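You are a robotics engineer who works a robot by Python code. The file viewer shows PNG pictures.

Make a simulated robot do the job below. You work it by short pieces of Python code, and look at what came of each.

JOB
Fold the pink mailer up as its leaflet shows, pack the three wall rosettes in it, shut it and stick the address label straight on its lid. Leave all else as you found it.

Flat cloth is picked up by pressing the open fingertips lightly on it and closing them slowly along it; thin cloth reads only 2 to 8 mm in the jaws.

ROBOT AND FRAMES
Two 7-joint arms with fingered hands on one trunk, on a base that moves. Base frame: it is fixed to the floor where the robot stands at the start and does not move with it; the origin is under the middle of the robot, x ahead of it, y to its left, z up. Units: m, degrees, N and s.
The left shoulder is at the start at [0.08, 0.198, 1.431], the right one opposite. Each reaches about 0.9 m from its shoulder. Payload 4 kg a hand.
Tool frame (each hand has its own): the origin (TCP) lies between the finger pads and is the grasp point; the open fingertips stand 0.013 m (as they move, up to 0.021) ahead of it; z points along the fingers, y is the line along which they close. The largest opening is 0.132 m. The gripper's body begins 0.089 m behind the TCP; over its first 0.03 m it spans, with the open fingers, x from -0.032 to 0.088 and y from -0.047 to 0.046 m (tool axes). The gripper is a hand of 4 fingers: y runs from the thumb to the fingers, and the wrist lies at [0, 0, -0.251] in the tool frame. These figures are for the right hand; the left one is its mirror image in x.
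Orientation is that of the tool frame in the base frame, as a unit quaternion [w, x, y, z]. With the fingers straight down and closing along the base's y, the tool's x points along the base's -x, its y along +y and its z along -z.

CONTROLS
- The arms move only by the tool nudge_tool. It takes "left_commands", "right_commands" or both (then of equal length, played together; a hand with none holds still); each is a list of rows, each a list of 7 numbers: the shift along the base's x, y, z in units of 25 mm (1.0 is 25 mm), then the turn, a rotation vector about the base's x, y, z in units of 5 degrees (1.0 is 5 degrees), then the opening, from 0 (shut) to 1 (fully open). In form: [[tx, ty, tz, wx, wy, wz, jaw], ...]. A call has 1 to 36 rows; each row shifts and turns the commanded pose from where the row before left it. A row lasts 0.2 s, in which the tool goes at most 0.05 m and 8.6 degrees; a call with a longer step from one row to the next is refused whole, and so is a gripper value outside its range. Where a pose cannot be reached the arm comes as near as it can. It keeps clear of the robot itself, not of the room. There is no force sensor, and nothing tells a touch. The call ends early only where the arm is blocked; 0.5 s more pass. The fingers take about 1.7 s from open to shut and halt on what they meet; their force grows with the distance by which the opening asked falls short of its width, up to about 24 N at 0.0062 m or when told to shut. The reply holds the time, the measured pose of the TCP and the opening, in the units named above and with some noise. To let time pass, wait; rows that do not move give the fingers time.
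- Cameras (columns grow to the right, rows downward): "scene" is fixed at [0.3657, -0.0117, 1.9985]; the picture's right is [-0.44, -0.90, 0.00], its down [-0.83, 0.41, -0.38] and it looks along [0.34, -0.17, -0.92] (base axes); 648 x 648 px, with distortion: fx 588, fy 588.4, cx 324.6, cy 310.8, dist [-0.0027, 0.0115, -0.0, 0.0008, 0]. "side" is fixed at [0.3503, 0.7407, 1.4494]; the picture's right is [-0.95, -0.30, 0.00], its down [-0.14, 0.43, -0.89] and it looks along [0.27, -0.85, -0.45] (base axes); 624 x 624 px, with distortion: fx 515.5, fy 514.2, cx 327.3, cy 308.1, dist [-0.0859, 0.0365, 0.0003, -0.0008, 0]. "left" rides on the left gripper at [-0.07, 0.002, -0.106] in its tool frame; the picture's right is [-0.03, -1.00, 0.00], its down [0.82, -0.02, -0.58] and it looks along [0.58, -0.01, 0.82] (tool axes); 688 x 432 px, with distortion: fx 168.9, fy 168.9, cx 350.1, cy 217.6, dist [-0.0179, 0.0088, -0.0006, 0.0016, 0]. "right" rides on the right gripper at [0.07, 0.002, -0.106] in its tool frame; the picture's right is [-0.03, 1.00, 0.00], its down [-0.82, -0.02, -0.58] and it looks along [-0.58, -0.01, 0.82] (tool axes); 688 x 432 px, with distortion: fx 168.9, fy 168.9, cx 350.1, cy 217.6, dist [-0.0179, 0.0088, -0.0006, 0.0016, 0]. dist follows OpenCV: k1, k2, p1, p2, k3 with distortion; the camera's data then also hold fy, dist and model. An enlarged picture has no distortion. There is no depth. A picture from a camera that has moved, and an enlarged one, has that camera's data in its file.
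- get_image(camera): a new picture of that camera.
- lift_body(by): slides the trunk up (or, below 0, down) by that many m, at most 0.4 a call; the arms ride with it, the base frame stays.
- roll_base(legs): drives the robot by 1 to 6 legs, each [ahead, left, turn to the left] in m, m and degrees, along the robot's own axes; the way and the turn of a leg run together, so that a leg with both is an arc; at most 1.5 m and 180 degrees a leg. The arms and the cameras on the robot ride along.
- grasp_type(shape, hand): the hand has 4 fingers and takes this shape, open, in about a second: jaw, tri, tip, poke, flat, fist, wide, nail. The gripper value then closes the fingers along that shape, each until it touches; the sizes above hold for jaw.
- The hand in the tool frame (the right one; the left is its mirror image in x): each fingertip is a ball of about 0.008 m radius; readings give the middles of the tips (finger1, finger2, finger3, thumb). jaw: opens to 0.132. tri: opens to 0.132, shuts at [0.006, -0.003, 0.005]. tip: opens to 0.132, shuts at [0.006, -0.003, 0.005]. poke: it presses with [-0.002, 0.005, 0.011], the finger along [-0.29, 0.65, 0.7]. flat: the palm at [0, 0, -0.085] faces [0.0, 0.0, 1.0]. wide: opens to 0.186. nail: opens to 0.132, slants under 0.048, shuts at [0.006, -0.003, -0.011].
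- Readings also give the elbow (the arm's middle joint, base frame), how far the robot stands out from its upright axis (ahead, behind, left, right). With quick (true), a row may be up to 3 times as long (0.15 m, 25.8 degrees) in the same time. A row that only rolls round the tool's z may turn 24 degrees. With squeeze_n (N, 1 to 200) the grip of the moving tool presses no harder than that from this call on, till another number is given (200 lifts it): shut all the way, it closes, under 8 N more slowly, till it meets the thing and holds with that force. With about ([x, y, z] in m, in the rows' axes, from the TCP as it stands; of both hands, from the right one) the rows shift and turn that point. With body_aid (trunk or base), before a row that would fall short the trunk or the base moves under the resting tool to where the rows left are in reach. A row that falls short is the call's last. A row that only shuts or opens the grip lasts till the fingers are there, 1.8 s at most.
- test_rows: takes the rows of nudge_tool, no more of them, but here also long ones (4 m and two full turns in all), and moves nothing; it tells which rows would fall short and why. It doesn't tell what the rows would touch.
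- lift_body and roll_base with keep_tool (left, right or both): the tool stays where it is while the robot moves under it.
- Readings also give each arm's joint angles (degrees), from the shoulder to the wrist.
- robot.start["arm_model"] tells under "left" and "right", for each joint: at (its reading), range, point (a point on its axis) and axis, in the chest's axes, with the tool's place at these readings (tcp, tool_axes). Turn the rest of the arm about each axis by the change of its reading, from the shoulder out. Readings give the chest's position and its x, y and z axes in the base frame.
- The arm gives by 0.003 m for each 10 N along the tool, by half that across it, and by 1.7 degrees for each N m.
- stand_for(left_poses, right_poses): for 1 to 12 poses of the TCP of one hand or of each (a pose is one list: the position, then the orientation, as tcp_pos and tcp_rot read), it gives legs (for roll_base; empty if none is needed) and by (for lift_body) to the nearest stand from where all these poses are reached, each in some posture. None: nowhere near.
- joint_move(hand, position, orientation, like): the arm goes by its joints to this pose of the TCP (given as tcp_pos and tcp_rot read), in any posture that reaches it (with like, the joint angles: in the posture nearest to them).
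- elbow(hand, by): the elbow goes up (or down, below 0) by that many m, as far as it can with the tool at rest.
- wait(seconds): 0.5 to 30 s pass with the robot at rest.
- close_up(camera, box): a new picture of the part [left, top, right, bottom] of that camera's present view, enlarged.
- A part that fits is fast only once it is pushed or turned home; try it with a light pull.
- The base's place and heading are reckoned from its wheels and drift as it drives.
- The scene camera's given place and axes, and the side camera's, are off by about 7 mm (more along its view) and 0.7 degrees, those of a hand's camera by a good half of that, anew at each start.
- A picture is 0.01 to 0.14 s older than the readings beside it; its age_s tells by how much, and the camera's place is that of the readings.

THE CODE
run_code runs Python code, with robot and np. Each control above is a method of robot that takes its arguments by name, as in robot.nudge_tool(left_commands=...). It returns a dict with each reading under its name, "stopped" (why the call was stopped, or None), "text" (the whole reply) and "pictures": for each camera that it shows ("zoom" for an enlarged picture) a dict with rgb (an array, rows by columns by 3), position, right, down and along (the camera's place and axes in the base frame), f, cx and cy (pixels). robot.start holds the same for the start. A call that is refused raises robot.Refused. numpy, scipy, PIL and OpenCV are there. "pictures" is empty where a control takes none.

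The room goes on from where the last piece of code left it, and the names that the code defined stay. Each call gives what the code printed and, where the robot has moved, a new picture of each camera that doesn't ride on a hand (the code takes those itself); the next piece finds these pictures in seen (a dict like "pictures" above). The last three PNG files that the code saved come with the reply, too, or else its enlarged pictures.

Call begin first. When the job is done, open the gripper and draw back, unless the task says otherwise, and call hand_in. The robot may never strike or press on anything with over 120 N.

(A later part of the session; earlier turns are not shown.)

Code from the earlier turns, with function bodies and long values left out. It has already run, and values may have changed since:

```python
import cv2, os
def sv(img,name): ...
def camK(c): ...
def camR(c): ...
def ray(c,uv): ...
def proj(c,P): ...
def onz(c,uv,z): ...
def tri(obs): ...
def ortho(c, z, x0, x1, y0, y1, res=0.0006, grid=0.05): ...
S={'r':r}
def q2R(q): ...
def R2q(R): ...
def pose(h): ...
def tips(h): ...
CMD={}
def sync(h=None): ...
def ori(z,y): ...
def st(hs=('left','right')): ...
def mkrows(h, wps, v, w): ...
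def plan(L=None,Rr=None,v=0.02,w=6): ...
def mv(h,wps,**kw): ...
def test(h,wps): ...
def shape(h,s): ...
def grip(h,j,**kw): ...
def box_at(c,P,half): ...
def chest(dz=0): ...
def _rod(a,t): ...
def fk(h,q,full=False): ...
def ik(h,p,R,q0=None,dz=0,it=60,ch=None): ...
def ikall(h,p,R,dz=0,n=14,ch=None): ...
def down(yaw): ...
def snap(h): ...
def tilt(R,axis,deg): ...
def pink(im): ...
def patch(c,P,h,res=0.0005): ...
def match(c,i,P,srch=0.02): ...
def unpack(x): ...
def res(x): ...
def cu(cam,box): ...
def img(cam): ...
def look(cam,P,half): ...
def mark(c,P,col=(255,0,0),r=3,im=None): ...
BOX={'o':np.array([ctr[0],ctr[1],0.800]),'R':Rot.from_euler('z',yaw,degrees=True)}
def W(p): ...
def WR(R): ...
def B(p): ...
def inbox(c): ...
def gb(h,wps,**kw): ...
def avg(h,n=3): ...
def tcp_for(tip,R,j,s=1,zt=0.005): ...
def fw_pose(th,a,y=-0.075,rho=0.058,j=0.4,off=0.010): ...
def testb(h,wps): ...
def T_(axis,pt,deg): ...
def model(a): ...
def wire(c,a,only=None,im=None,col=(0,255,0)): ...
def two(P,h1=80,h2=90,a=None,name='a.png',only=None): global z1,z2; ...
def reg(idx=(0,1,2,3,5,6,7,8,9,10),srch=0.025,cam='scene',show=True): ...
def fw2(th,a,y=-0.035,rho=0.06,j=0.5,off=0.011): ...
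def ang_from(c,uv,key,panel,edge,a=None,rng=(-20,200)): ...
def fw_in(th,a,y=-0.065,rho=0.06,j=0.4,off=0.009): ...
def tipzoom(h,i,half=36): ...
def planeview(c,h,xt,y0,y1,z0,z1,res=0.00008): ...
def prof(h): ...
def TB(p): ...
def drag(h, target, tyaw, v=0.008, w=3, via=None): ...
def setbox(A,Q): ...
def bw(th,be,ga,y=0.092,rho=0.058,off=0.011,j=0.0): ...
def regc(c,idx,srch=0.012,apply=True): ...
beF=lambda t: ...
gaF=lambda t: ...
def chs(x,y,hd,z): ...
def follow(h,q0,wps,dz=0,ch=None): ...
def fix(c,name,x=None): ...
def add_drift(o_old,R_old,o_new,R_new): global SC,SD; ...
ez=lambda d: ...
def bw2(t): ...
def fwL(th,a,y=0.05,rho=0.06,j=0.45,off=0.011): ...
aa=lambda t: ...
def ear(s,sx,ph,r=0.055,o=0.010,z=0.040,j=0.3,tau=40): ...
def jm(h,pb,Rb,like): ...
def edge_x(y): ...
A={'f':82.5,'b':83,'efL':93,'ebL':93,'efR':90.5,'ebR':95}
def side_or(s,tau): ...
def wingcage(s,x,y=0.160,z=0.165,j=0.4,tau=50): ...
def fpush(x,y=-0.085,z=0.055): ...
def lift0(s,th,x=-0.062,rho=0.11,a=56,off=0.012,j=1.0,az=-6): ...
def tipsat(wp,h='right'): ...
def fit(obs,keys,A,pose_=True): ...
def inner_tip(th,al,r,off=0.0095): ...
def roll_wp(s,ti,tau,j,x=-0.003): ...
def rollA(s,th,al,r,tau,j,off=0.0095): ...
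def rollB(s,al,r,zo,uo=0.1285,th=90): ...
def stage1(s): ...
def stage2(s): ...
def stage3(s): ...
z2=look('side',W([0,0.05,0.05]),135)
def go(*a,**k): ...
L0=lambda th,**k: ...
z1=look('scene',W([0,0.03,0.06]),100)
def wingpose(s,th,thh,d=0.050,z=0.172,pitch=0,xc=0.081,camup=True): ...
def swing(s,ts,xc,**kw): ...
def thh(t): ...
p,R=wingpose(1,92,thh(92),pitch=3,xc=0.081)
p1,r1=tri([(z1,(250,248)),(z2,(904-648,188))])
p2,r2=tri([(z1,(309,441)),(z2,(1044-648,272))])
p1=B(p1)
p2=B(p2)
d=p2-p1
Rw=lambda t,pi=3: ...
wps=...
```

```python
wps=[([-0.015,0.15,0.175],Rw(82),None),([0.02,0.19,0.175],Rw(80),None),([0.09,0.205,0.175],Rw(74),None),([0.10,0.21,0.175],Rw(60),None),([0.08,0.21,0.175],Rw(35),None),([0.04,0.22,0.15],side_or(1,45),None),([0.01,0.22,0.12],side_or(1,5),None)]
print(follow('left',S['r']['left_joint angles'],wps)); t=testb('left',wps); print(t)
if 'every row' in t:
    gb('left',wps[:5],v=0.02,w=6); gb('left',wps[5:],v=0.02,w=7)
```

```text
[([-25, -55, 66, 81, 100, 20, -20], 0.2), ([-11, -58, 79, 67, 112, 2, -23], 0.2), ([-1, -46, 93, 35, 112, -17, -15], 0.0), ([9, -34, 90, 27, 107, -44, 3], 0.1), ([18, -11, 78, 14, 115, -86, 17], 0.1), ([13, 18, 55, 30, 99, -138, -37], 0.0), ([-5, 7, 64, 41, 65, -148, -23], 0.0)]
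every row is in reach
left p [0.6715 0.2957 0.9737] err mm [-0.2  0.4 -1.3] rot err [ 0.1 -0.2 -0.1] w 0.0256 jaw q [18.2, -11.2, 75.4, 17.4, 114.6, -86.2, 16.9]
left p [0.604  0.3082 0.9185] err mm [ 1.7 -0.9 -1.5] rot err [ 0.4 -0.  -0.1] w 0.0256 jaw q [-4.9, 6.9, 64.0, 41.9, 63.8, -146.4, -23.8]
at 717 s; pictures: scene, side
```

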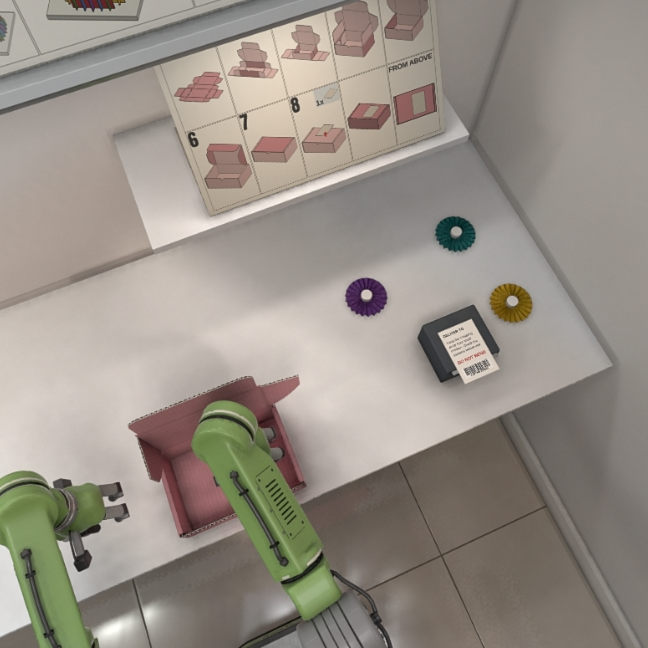

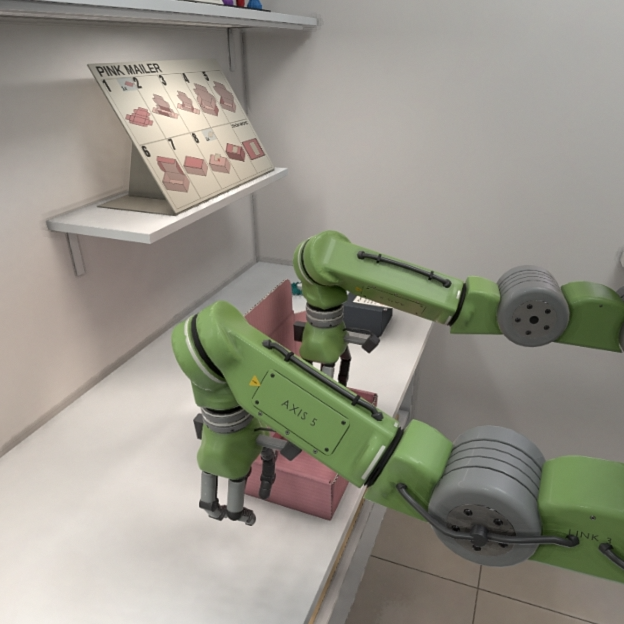

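```python
gb('left',[([-0.055,0.22,0.115],side_or(1,0),0.4)],v=0.02)
S['r']=robot.roll_base(legs=[[0.0,-0.182,0]]); sync(); print(S['r']['stopped'],S['r']['robot x, y, heading']); st()
p,R=wingpose(-1,0,20,pitch=5)
pre=p-R.apply([0,0,0.06])
print(B(CMD['left'][0]),B(CMD['right'][0]),pre)
wps=[([0.03,-0.25,0.15],side_or(-1,40),0.3),(pre,R,0.3)]
print(follow('right',S['r']['right_joint angles'],wps))
gb('right',wps,v=0.02,w=7)
gb('left',[([-0.015,0.04,0.11],down(180),0.40)],v=0.02)
only=['l','t','wL','wR','oL','oR','f']
sv(np.vstack([wire(img('left'),A,only+['base']),wire(img('right'),A,only)]),'a.png')
two([0.04,-0.02,0.13],110,130,A,'b.png',only=only)
```

```text
left p [0.5376 0.3118 0.9121] err mm [ 0.2 -0.9 -2.9] rot err [ 0.1 -0.   0. ] w 0.0522 jaw q [-8.4, -13.5, 77.6, 48.5, 59.6, -147.5, -21.5]
None [0.0168, 0.0303, -3.5]
left p [0.526  0.1335 0.9124] err mm [0. 0. 0.] rot err [0. 0. 0.] w 0.0522 jaw q [-8.4, -13.5, 77.6, 48.5, 59.6, -147.5, -21.4]
right p [ 0.5606 -0.1327  0.9095] err mm [0. 0. 0.] rot err [0. 0. 0.] w 0.0525 jaw q [-8.8, -0.4, 80.4, 24.2, 47.4, -131.0, -33.9]
[-0.0566  0.0405  0.1124] [-0.0074 -0.2235  0.1095] [ 0.0589 -0.2178  0.1777]
[([13, 15, 71, 10, 87, -130, -49], 0.1), ([19, 6, 66, 5, 119, -108, 22], 0.0)]
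right p [ 0.6272 -0.1302  0.9783] err mm [0.1 0.5 0.6] rot err [-0.2  0.   0.3] w 0.0394 jaw q [19.4, 6.0, 70.5, 1.3, 119.5, -107.8, 22.1]
left p [0.5692 0.1319 0.9114] err mm [1.7 1.1 1.4] rot err [ 0.2  0.2 -0.1] w 0.0522 jaw q [-7.5, -1.4, 73.9, 38.1, 56.6, -143.6, -25.3]
at 727 s; pictures: scene, side, a.png, b.png
```

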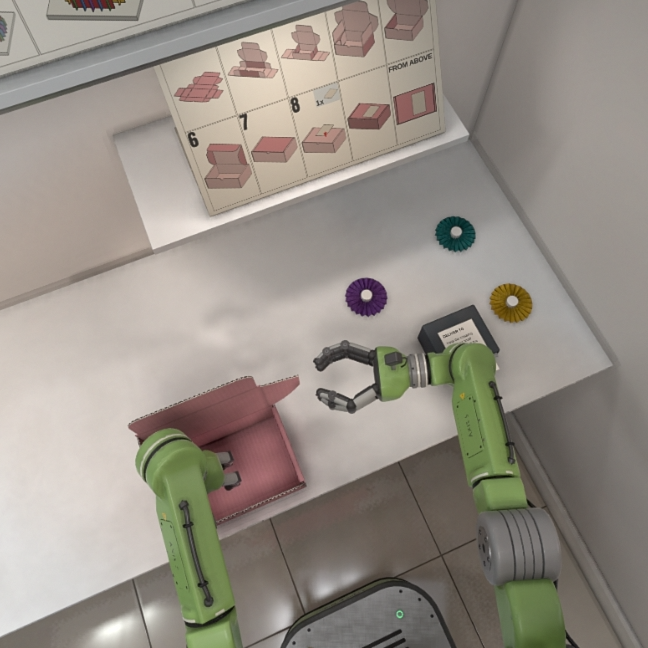

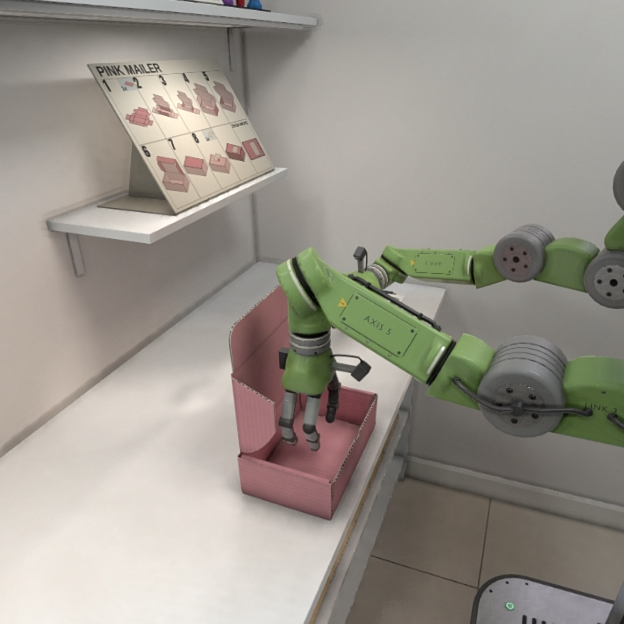

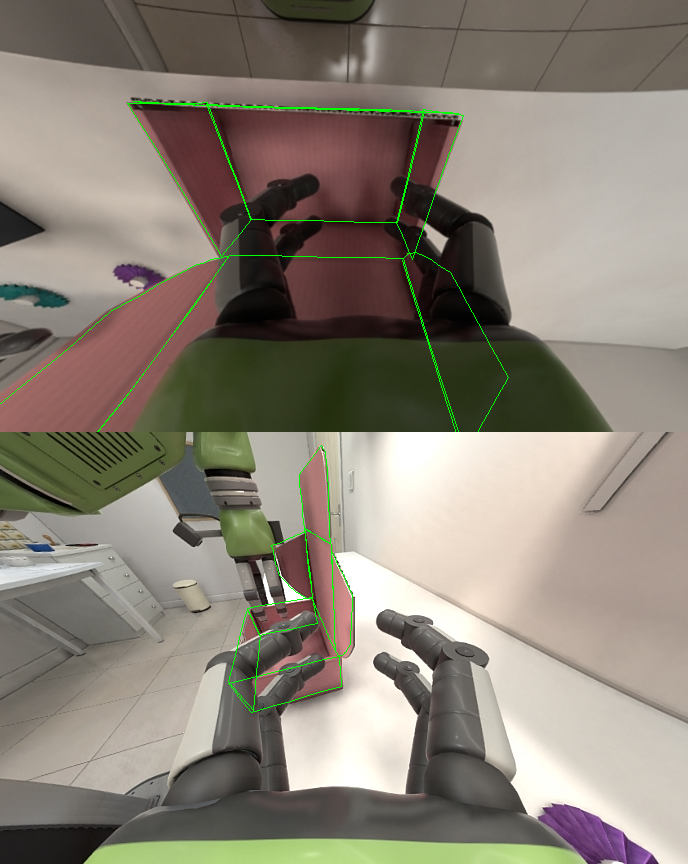

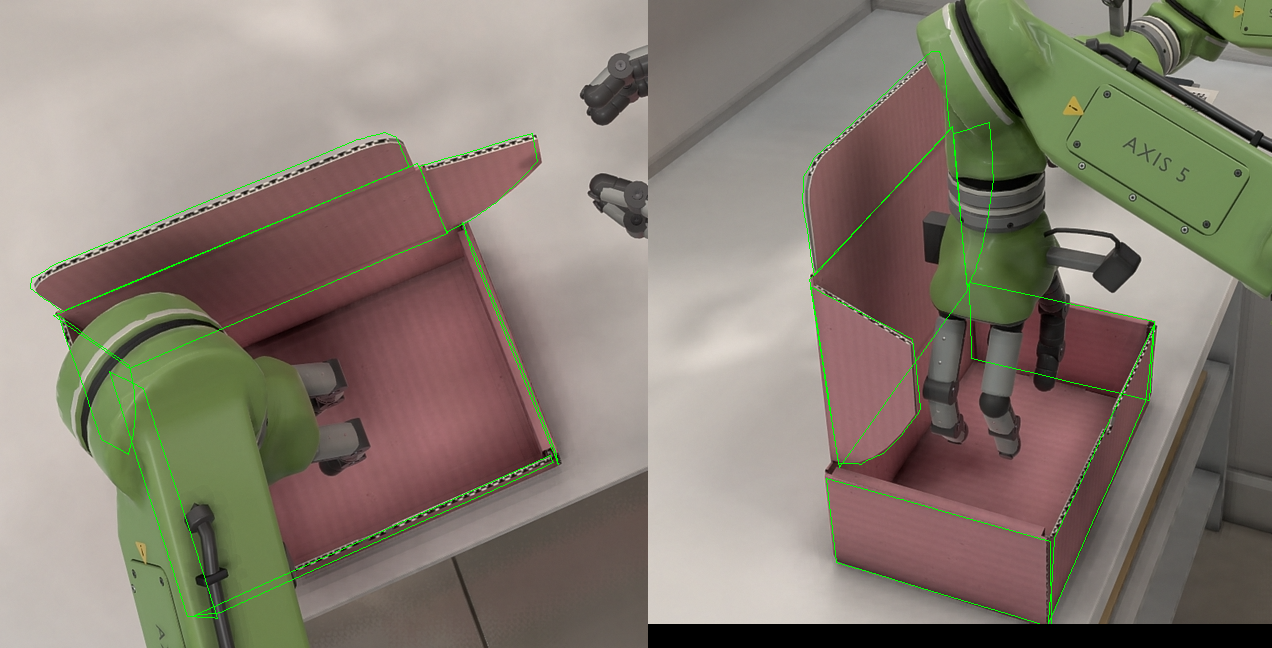

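```python
A['l']=-1.8;A['wL']=85.5
gb('left',[([-0.003,0.038,0.06],down(180),0.46),([-0.003,0.038,0.03],None,None)],v=0.015)
gb('left',[([-0.003,0.038,0.008],None,None)],v=0.006)
p,R=wingpose(-1,0,15,pitch=3,xc=0.082)
gb('right',[(p-R.apply([0,0,0.04]),R,0.25),(p,R,0.25)],v=0.01)
grip('right',0.08); grip('right',0.0,squeeze_n=12)
two([0.06,-0.1,0.16],70,90,A,'a.png',only=only)
swing(-1,[10,20,30,40,50,60],0.082)
A['wR']=60
two([0.06,-0.1,0.16],70,90,A,'b.png',only=only)
```

```text
left p [0.5799 0.1287 0.829 ] err mm [ 0.5  0.6 -1. ] rot err [0.2 0.1 0. ] w 0.0604 jaw q [-7.7, 2.2, 58.0, 42.1, 45.5, -127.9, -36.2]
left p [0.5794 0.1276 0.8162] err mm [ 0.  -0.5  8.2] rot err [-0.  -0.5  0. ] w 0.0604 jaw q [-7.6, 3.1, 55.3, 41.0, 42.7, -123.0, -39.3]
right p [ 0.6535 -0.0749  0.9732] err mm [1.5 1.1 0.9] rot err [0.2 0.  0.2] w 0.032 jaw q [12.4, 17.8, 55.2, 2.6, 121.1, -105.7, 19.1]
right p [ 0.6534 -0.0751  0.9732] err mm [1.4 0.9 0.9] rot err [0.2 0.  0.2] w 0.0107 jaw q [12.4, 17.7, 55.2, 2.6, 121.1, -105.7, 19.2]
right p [ 0.6533 -0.0744  0.9731] err mm [1.3 1.6 0.8] rot err [0.  0.  0.1] w 0.0 jaw q [12.3, 17.7, 55.2, 2.6, 121.1, -105.7, 19.2]
right p [ 0.6076 -0.0444  0.9734] err mm [0.4 1.7 1.1] rot err [-0.1 -0.3  0.3] w 0.0 jaw q [-7.0, -53.1, 93.2, 41.6, 109.1, -26.8, -8.0]
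at 738 s; pictures: scene, side, a.png, b.png
```

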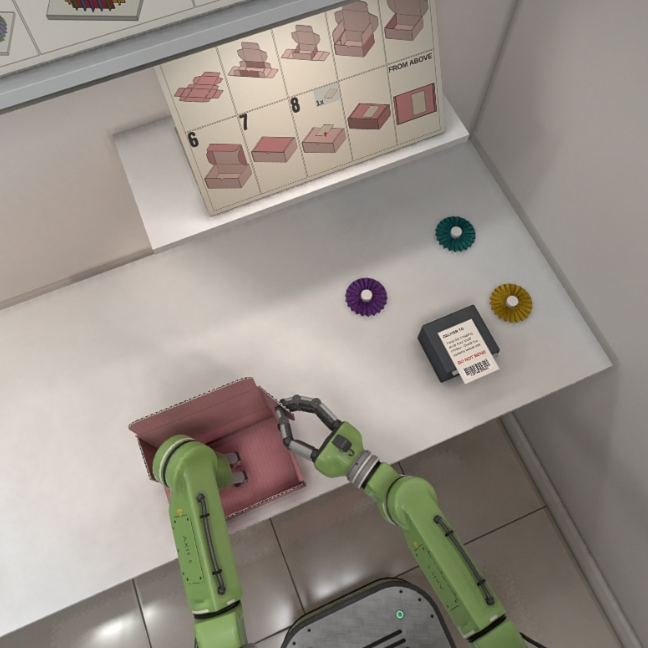

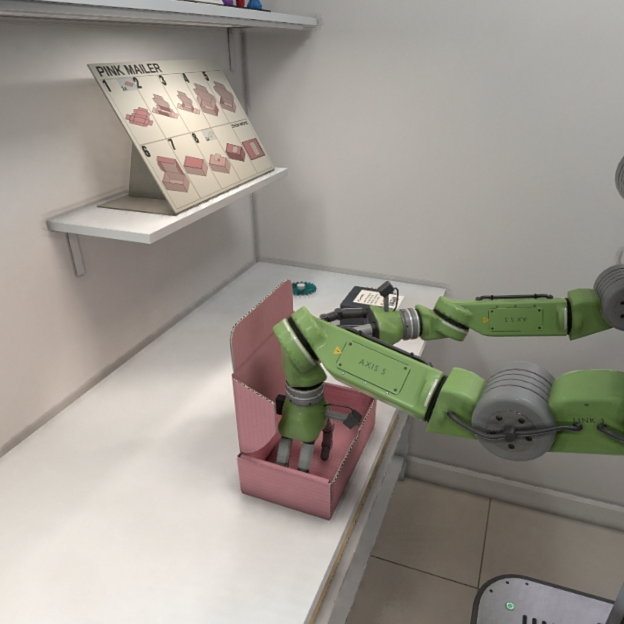

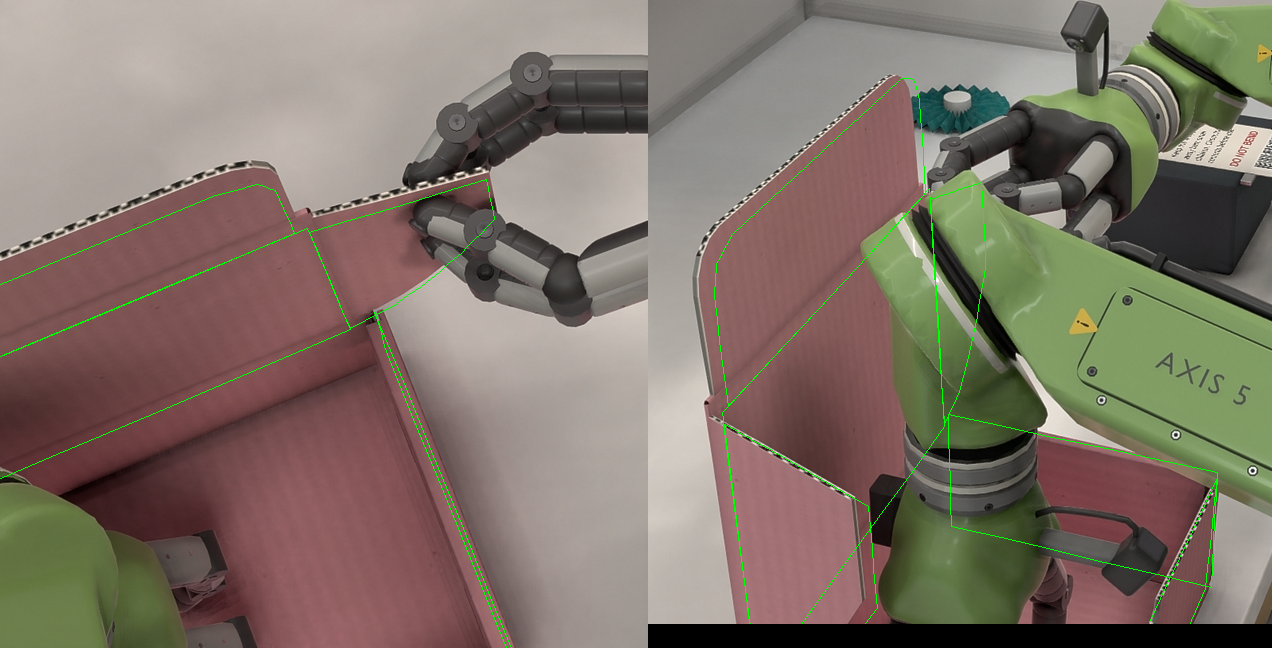

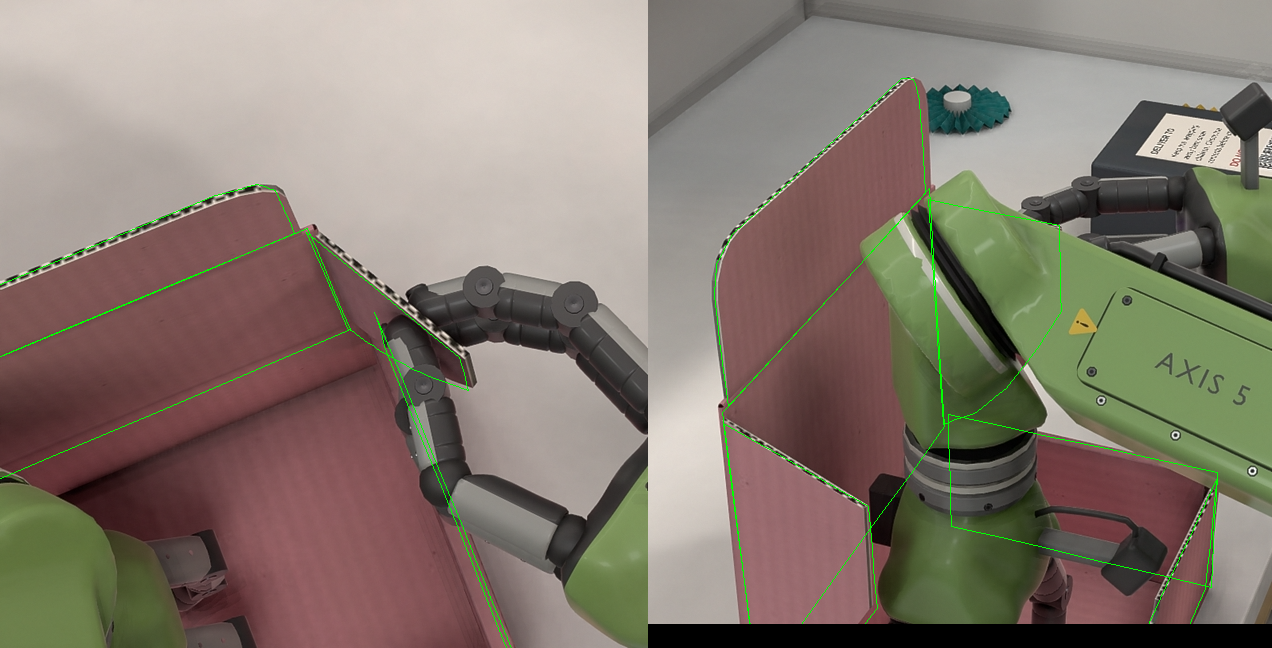

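```python
print(testb('right',[wingpose(-1,t,thh(t),pitch=3,xc=0.082) for t in (70,80,90,100,110,120,130,140)]))
swing(-1,[70,80,90,100,110],0.082)
swing(-1,[120,130,136,140],0.080)
A['wR']=130
two([0.06,-0.1,0.16],70,90,A,'a.png',only=only)
swing(-1,[125,110,93],0.081)
grip('right',0.2,squeeze_n=200)
p,R=wingpose(-1,93,thh(93),pitch=3,xc=0.081)
gb('right',[(p-R.apply([0,0,0.05]),R,0.2)],v=0.012)
A['wR']=86
two([0.06,-0.1,0.16],70,90,A,'b.png',only=only)
```

```text
right hand would fall short: row 8 (row 8: the arm would meet the other arm; short by 0.005 m and 3.0 degrees; the last pose is in reach with the trunk moved by 0.05 m; with body_aid the robot looks for a place from which the rows are in reach)
right p [ 0.6068 -0.003   0.9727] err mm [ 1.5 -1.8  0.4] rot err [-0.1  0.1 -0.2] w 0.0 jaw q [-39.3, -32.1, 62.7, 63.0, 85.8, 48.5, -21.6]
Traceback (most recent call last):
  File "code18", line 3, in gb
    return mv(h,[(None if w[0] is None else W(w[0]),None if w[1] is None else WR(w[1]),w[2] if len(w)>2 else None) for w in wps],**kw)
  File "code8", line 59, in mv
    def mv(h,wps,**kw): return go(**{('L' if h=='left' else 'Rr'):wps},**kw)
                               ~~^^^^^^^^^^^^^^^^^^^^^^^^^^^^^^^^^^^^^^^^^^^
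  File "code89", line 4, in go
    try: return _go1(*a,**k)
                ~~~~^^^^^^^^
  File "code57", line 8, in go
    if 'every row' not in t: raise RuntimeError('not moved: '+t)
                             ^^^^^^^^^^^^^^^^^^^^^^^^^^^^^^^^^^^
RuntimeError: not moved: right hand would fall short: row 4 (row 4: the arm would meet the other arm; short by 0.004 m and 2.0 degrees; the last pose is in reach with the trunk moved by 0.05 m; with body_aid the robot looks for a place from which the rows are in reach)
at 741 s; pictures: scene, side
```

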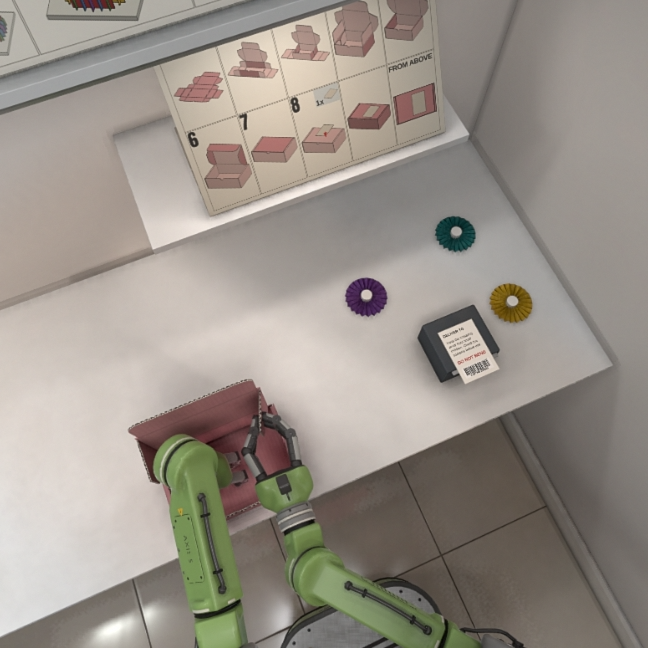

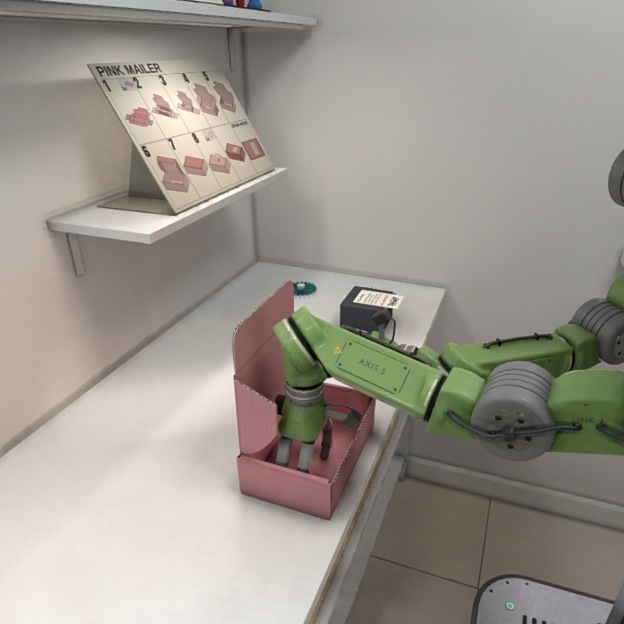

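```python
wps=[wingpose(-1,t,th,pitch=3,xc=0.0815) for t,th in ((120,96),(130,99),(136,101),(140,102))]
t=testb('right',wps); print(t)
gb('right',wps,v=0.01,w=4)
A['wR']=130
two([0.06,-0.1,0.16],70,90,A,'a.png',only=only)
c=img('right'); sv(wire(c,A,only),'b.png')
```

```text
every row is in reach
right p [0.622  0.018  0.9738] err mm [ 1.  -2.   1.5] rot err [ 0.4  0.1 -0.5] w 0.0 jaw q [-45.0, -17.7, 58.1, 52.4, 77.0, 67.4, -23.5]
at 742 s; pictures: scene, side, a.png, b.png
```

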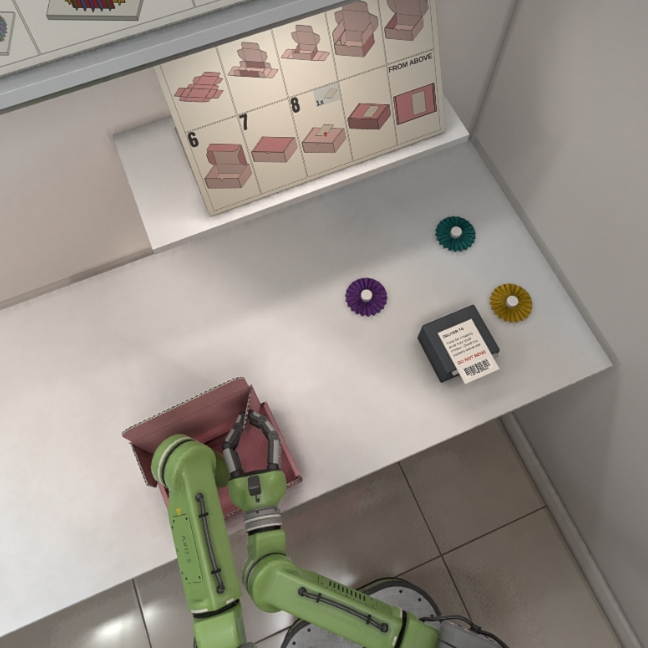

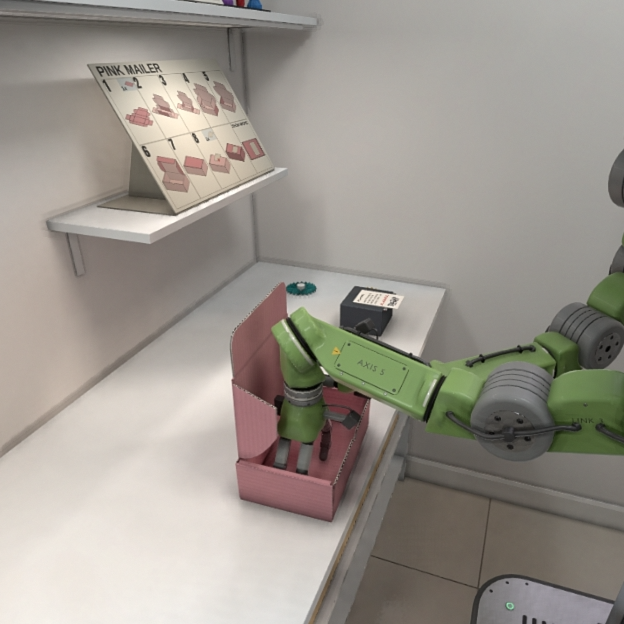

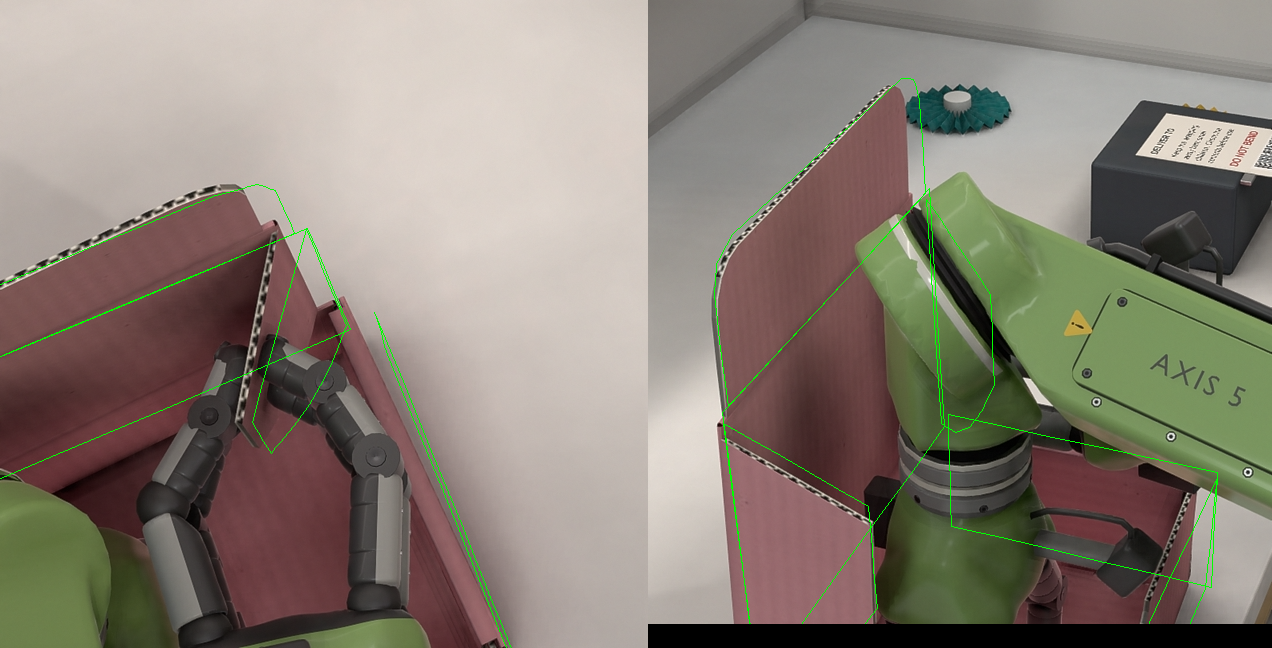

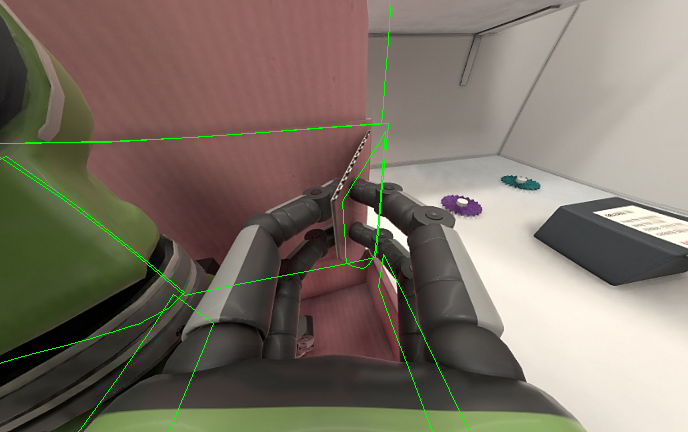

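```python
p1=B(onz(z1,(274,234),0.8+0.222)); p2=B(onz(z1,(238,422),0.8+0.199)); p3=B(onz(z2,(723-648,430),0.8+0.222))
d=p2-p1; l=p3-p1
print(p1,p2,p3); aw=np.degrees(np.arctan2(-d[0],-d[1])); al=np.degrees(np.arctan2(-l[0],l[1])); print('wing',aw,'lid yaw',al,'rel',aw+al)
st()
```

```text
[ 0.083 -0.095  0.222] [ 0.0298 -0.0579  0.199 ] [0.0763 0.1114 0.222 ]
wing 124.88474447096934 lid yaw 1.8677934647106142 rel 126.75253793567995
left p [0.5838 0.1293 0.8174] err mm [4.4 1.2 9.4] rot err [-0.2 -0.5  0.3] w 0.0616 jaw q [-7.3, 3.3, 56.1, 40.8, 43.4, -124.0, -38.8]
right p [0.622  0.018  0.9738] err mm [ 1.  -2.   1.5] rot err [ 0.4  0.1 -0.5] w 0.0 jaw q [-45.0, -17.7, 58.1, 52.4, 77.0, 67.4, -23.5]
at 742 s; pictures: none, as the robot has not moved
```

```python
mid=W((p1+p3)/2); BOX['R']=BOX['R']*ez(1.6); o=mid-BOX['R'].apply([0.079,0.001,0]); BOX['o']=np.r_[o[:2],0.8]
gb('right',[wingpose(-1,t,th,pitch=3,xc=0.081) for t,th in ((122,96),(108,90),(94,83))],v=0.01,w=4)
grip('right',0.2,squeeze_n=200)
p,R=wingpose(-1,94,83,pitch=3,xc=0.081)
gb('right',[(p-R.apply([0,0,0.05]),R,0.2)],v=0.012)
gb('left',[(B(CMD['left'][0])+[0.002,0,0.04],None,0.4),([-0.015,0.035,0.11],down(180),0.4)],v=0.015)
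A['wR']=86
two([0.02,-0.0,0.13],110,130,A,'b.png',only=only)
sv(np.vstack([wire(img('left'),A,only+['base']),wire(img('right'),A,only)]),'a.png')
```

```text
right p [ 0.6055 -0.0081  0.9724] err mm [0.9 1.7 0.1] rot err [-0.1 -0.1 -0. ] w 0.0 jaw q [-31.2, -39.8, 65.6, 66.8, 97.0, 26.5, -20.5]
right p [ 0.6063 -0.0081  0.9721] err mm [ 1.7  1.7 -0.2] rot err [-0.   0.1  0.1] w 0.027 jaw q [-31.2, -39.9, 65.9, 66.6, 97.4, 26.6, -20.9]
right p [ 0.5555 -0.0133  0.9752] err mm [0.6 1.3 0.3] rot err [-0.  -0.1 -0.1] w 0.027 jaw q [-35.5, -49.6, 65.8, 76.3, 93.5, 31.4, -19.4]
left p [0.5675 0.1306 0.9089] err mm [ 0.3  0.2 -1.1] rot err [ 0.2 -0.1  0.1] w 0.0522 jaw q [-7.8, -1.8, 75.8, 35.7, 54.6, -141.3, -25.3]
at 750 s; pictures: scene, side, b.png, a.png
```

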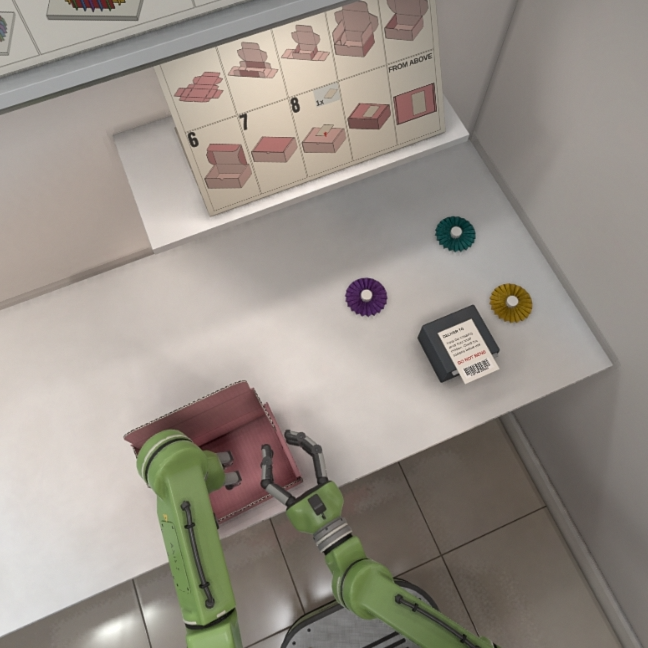

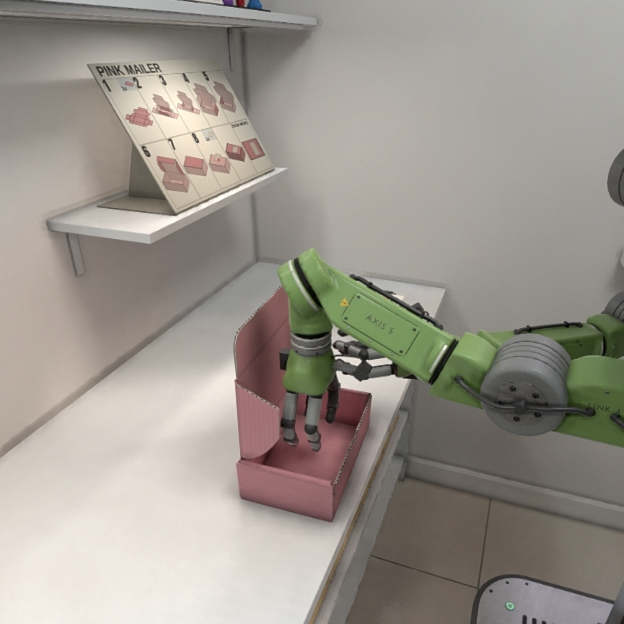

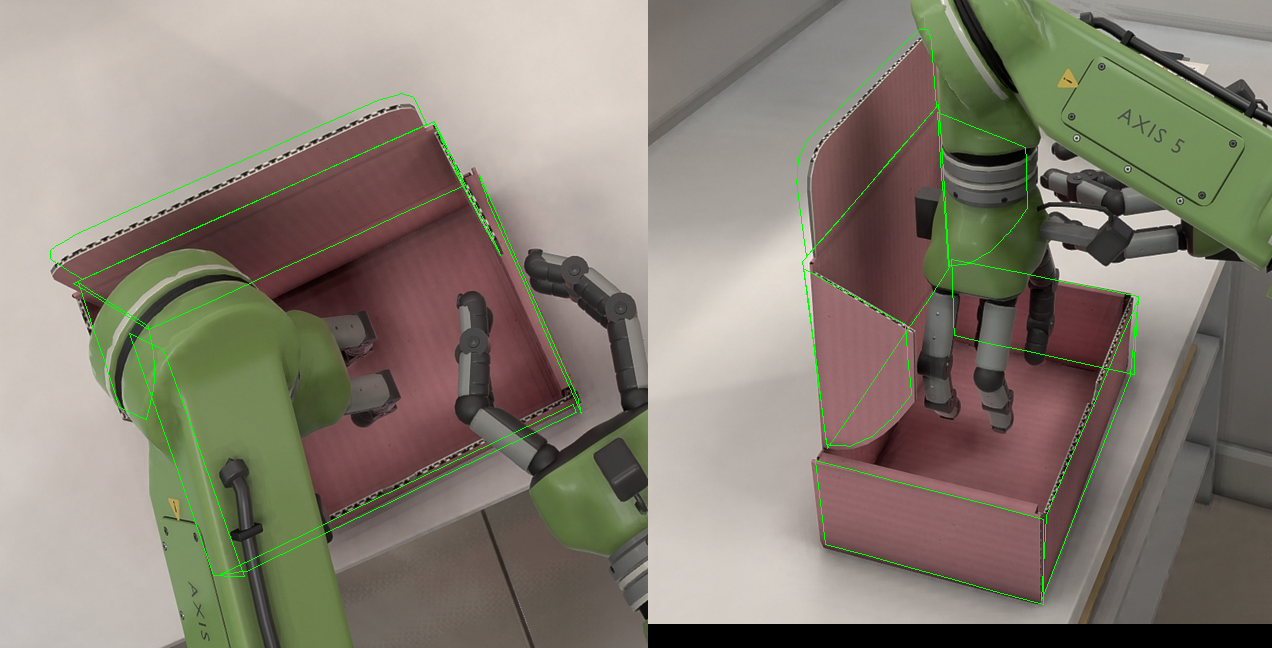

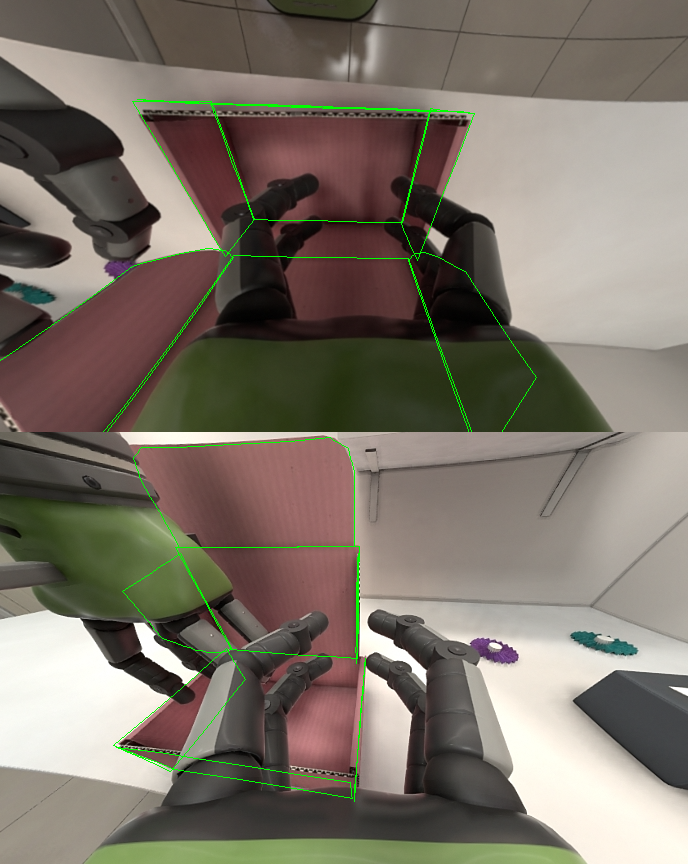

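```python
Rr_=lambda t,pi=3:wingpose(-1,t,t,pitch=pi)[1]
wps=[([-0.015,-0.15,0.175],Rr_(82),None),([0.02,-0.19,0.175],Rr_(80),None),([0.09,-0.205,0.175],Rr_(74),None),([0.10,-0.21,0.175],Rr_(60),None),([0.08,-0.21,0.175],Rr_(35),None),([0.04,-0.22,0.15],side_or(-1,45),None),([0.01,-0.22,0.12],side_or(-1,5),None)]
t=testb('right',wps); print(t)
gb('right',wps[:5],v=0.02,w=6); gb('right',wps[5:],v=0.02,w=7)
wl=[([-0.055,0.05,0.115],None,None),([-0.055,0.15,0.115],None,None),([-0.03,0.25,0.115],None,None)]
print(testb('left',wl)); gb('left',wl,v=0.02)
two([0.02,-0.0,0.13],110,130,None,'b.png',only=only)
```

```text
every row is in reach
right p [ 0.6565 -0.114   0.9774] err mm [0.9 3.1 2.4] rot err [-0.   0.2 -0. ] w 0.0271 jaw q [15.2, -7.3, 72.5, 16.1, 114.4, -85.4, 16.7]
right p [ 0.5837 -0.1224  0.9204] err mm [-1.6  2.8  0.4] rot err [-0.1  0.2 -0.2] w 0.0271 jaw q [-7.0, 10.1, 62.1, 39.6, 62.8, -144.8, -25.3]
every row is in reach
left p [0.5599 0.3453 0.915 ] err mm [ 1.9 -0.4  0. ] rot err [-0.  -0.1  0.2] w 0.0522 jaw q [19.0, -1.8, 74.6, 38.5, 57.2, -144.3, -49.7]
at 764 s; pictures: scene, side, b.png
```

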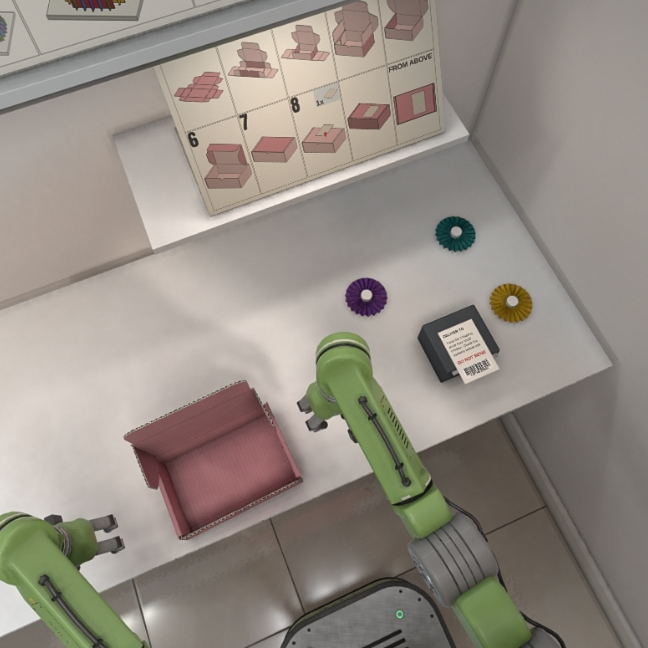

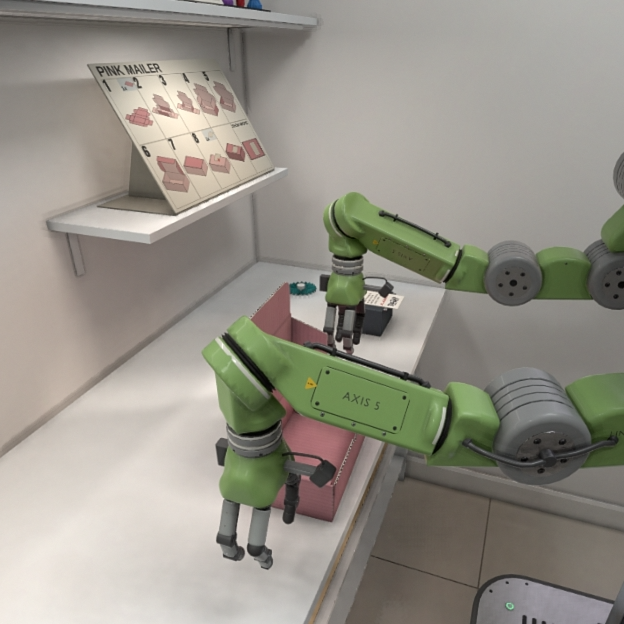

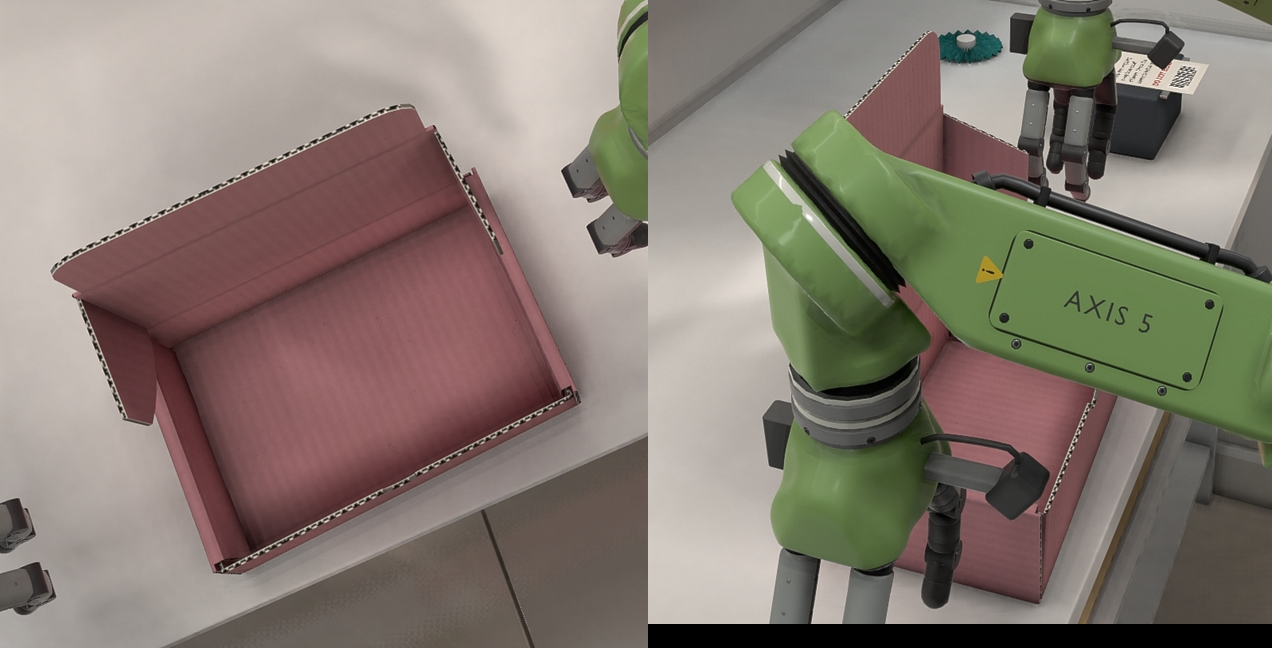

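```python
obs=[(z1,'oL',1,(213,573)),(z1,'oR',1,(579,399)),(z1,'oR',2,(476,168)),(z2,'oL',0,(1039-648,603)),(z1,'l',2,(77,295)),(z1,'l',1,(433,127)),(z1,'wL',5,(124,417)),(z1,'wR',5,(494,240))]
fit(obs,['l','wL','wR'],A)
ims=[]
for P in ([0.80,-0.31,0.81],[0.85,-0.57,0.81],[0.65,-0.59,0.81]):
    ims.append(look('scene',np.array(P),32))
RZ=ims
sv(np.hstack([cv2.resize(c['rgb'],(432,432)) for c in ims]),'a.png')
zs=look('side',np.array([0.85,-0.57,0.81]),30)
lf=cu('scene',[335,55,445,165])
sv(np.hstack([np.vstack([zs['rgb'],np.zeros((24,624,3),np.uint8)]),lf['rgb']]),'b.png')
lf2=cu('scene',[190,90,370,210]); sv(lf2['rgb'],'c.png')
```

```text
box [0.5839 0.0951 0.8   ] -0.97 {'l': 1.2, 'wL': 85.5, 'wR': 85.7} res [0.9 5.9 1.5 2.8 2.  3.1 0.6 0.7]
at 764 s; pictures: a.png, b.png, c.png
```

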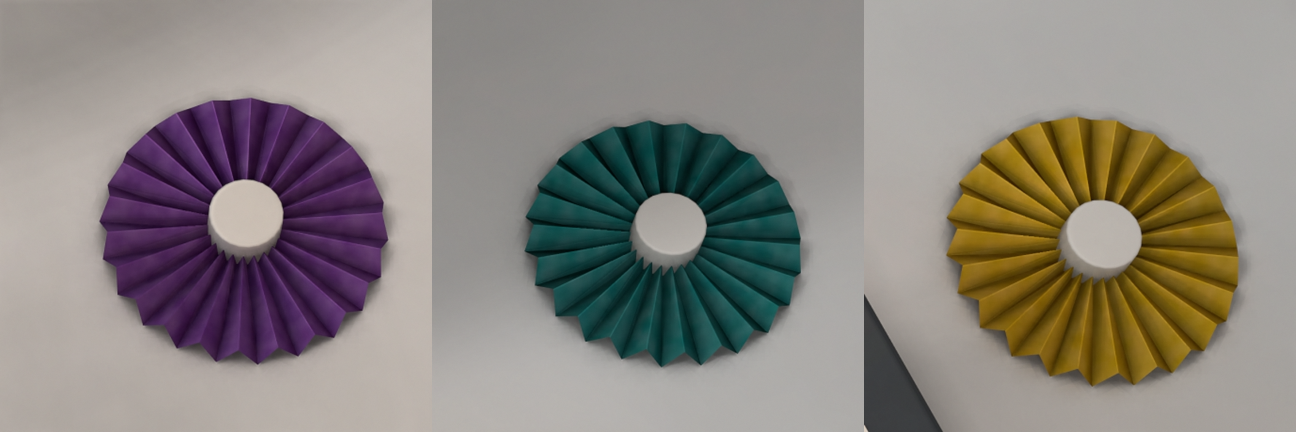

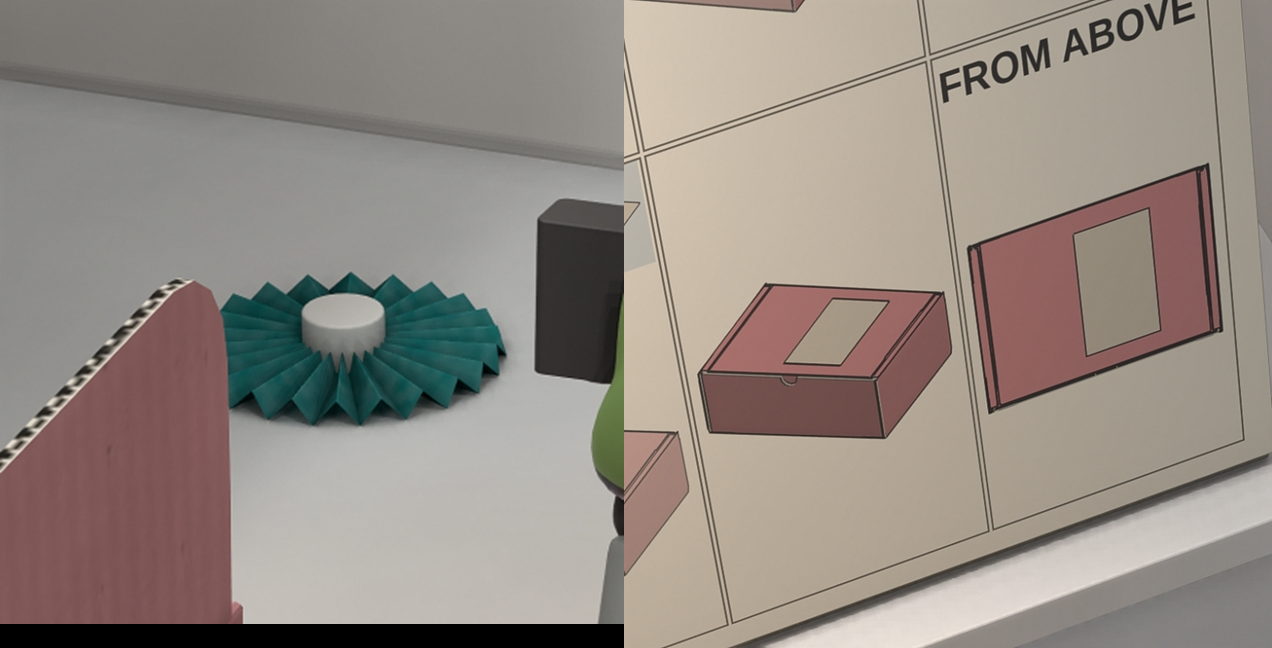

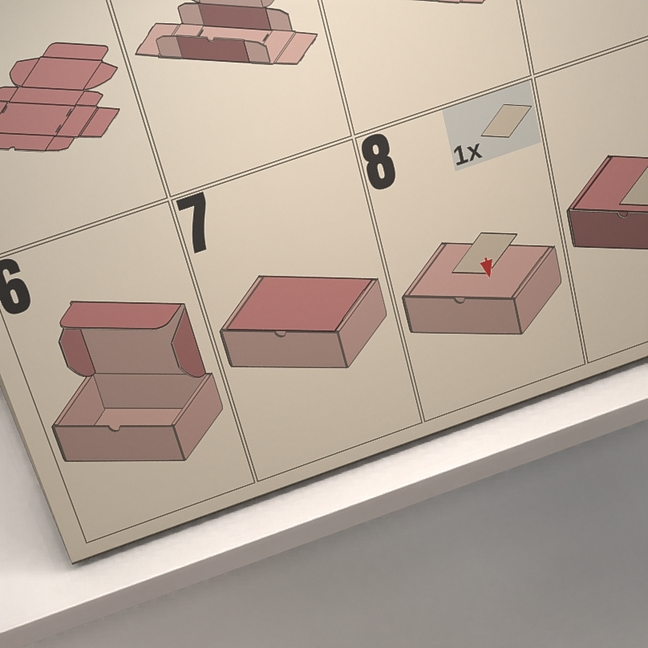

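```python
pt,r=tri([(RZ[1],(239*1.5,224*1.5)),(zs,(343,311))]); print('teal knob top',pt,r)
zk=pt[2]
ROS={}
for n,c,uv,lr,kr in zip(['purple','teal','yellow'],RZ,[(246,214),(239,224),(240,233)],[((100,222),(388,238)),((94,232),(369,255)),((84,235),(374,268))],[((209,214),(283,214)),((203,224),(275,228)),((203,231),(277,237))]):
    p=onz(c,np.array(uv)*1.5,zk); ROS[n]=p
    a,b=[onz(c,np.array(u)*1.5,0.805) for u in lr]; k1,k2=[onz(c,np.array(u)*1.5,zk) for u in kr]
    print(n,p,'D',np.linalg.norm(a-b).round(4),'knob',np.linalg.norm(k1-k2).round(4),(a+b)/2)
# side scale
sc=np.linalg.norm(pt-zs['position'])/zs['f']; print('mm/px',sc*1000,'knob d',83*sc, 'free knob h',(353-328)*sc/np.cos(np.radians(24)))
Hh=cv2.getPerspectiveTransform(np.float32([(969,247),(1208,164),(1222,330),(990,412)]),np.float32([(0.078,0.1195),(0.078,-0.1195),(-0.078,-0.1195),(-0.078,0.1195)]))
L=cv2.perspectiveTransform(np.float32([[(1074,235),(1149,208),(1160,330),(1087,356)]]),Hh)[0]; print(L.round(4),L.mean(0))
```

```text
teal knob top [ 0.8428 -0.5729  0.8131] [0.0004, 0.0004]
purple [ 0.7965 -0.3166  0.8131] D 0.0931 knob 0.0238 [ 0.7947 -0.3154  0.805 ]
teal [ 0.8432 -0.5729  0.8131] D 0.0924 knob 0.0241 [ 0.8412 -0.5705  0.805 ]
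yellow [ 0.6425 -0.5911  0.8131] D 0.0922 knob 0.0234 [ 0.6406 -0.5883  0.805 ]
mm/px 0.28772313987063364 knob d 0.02388102060926259 free knob h 0.007873804676701629
[[ 0.0563  0.0176]
 [ 0.0571 -0.0579]
 [-0.0575 -0.0573]
 [-0.0578  0.0177]] [-0.0005 -0.02  ]
at 764 s; pictures: none, as the robot has not moved
```

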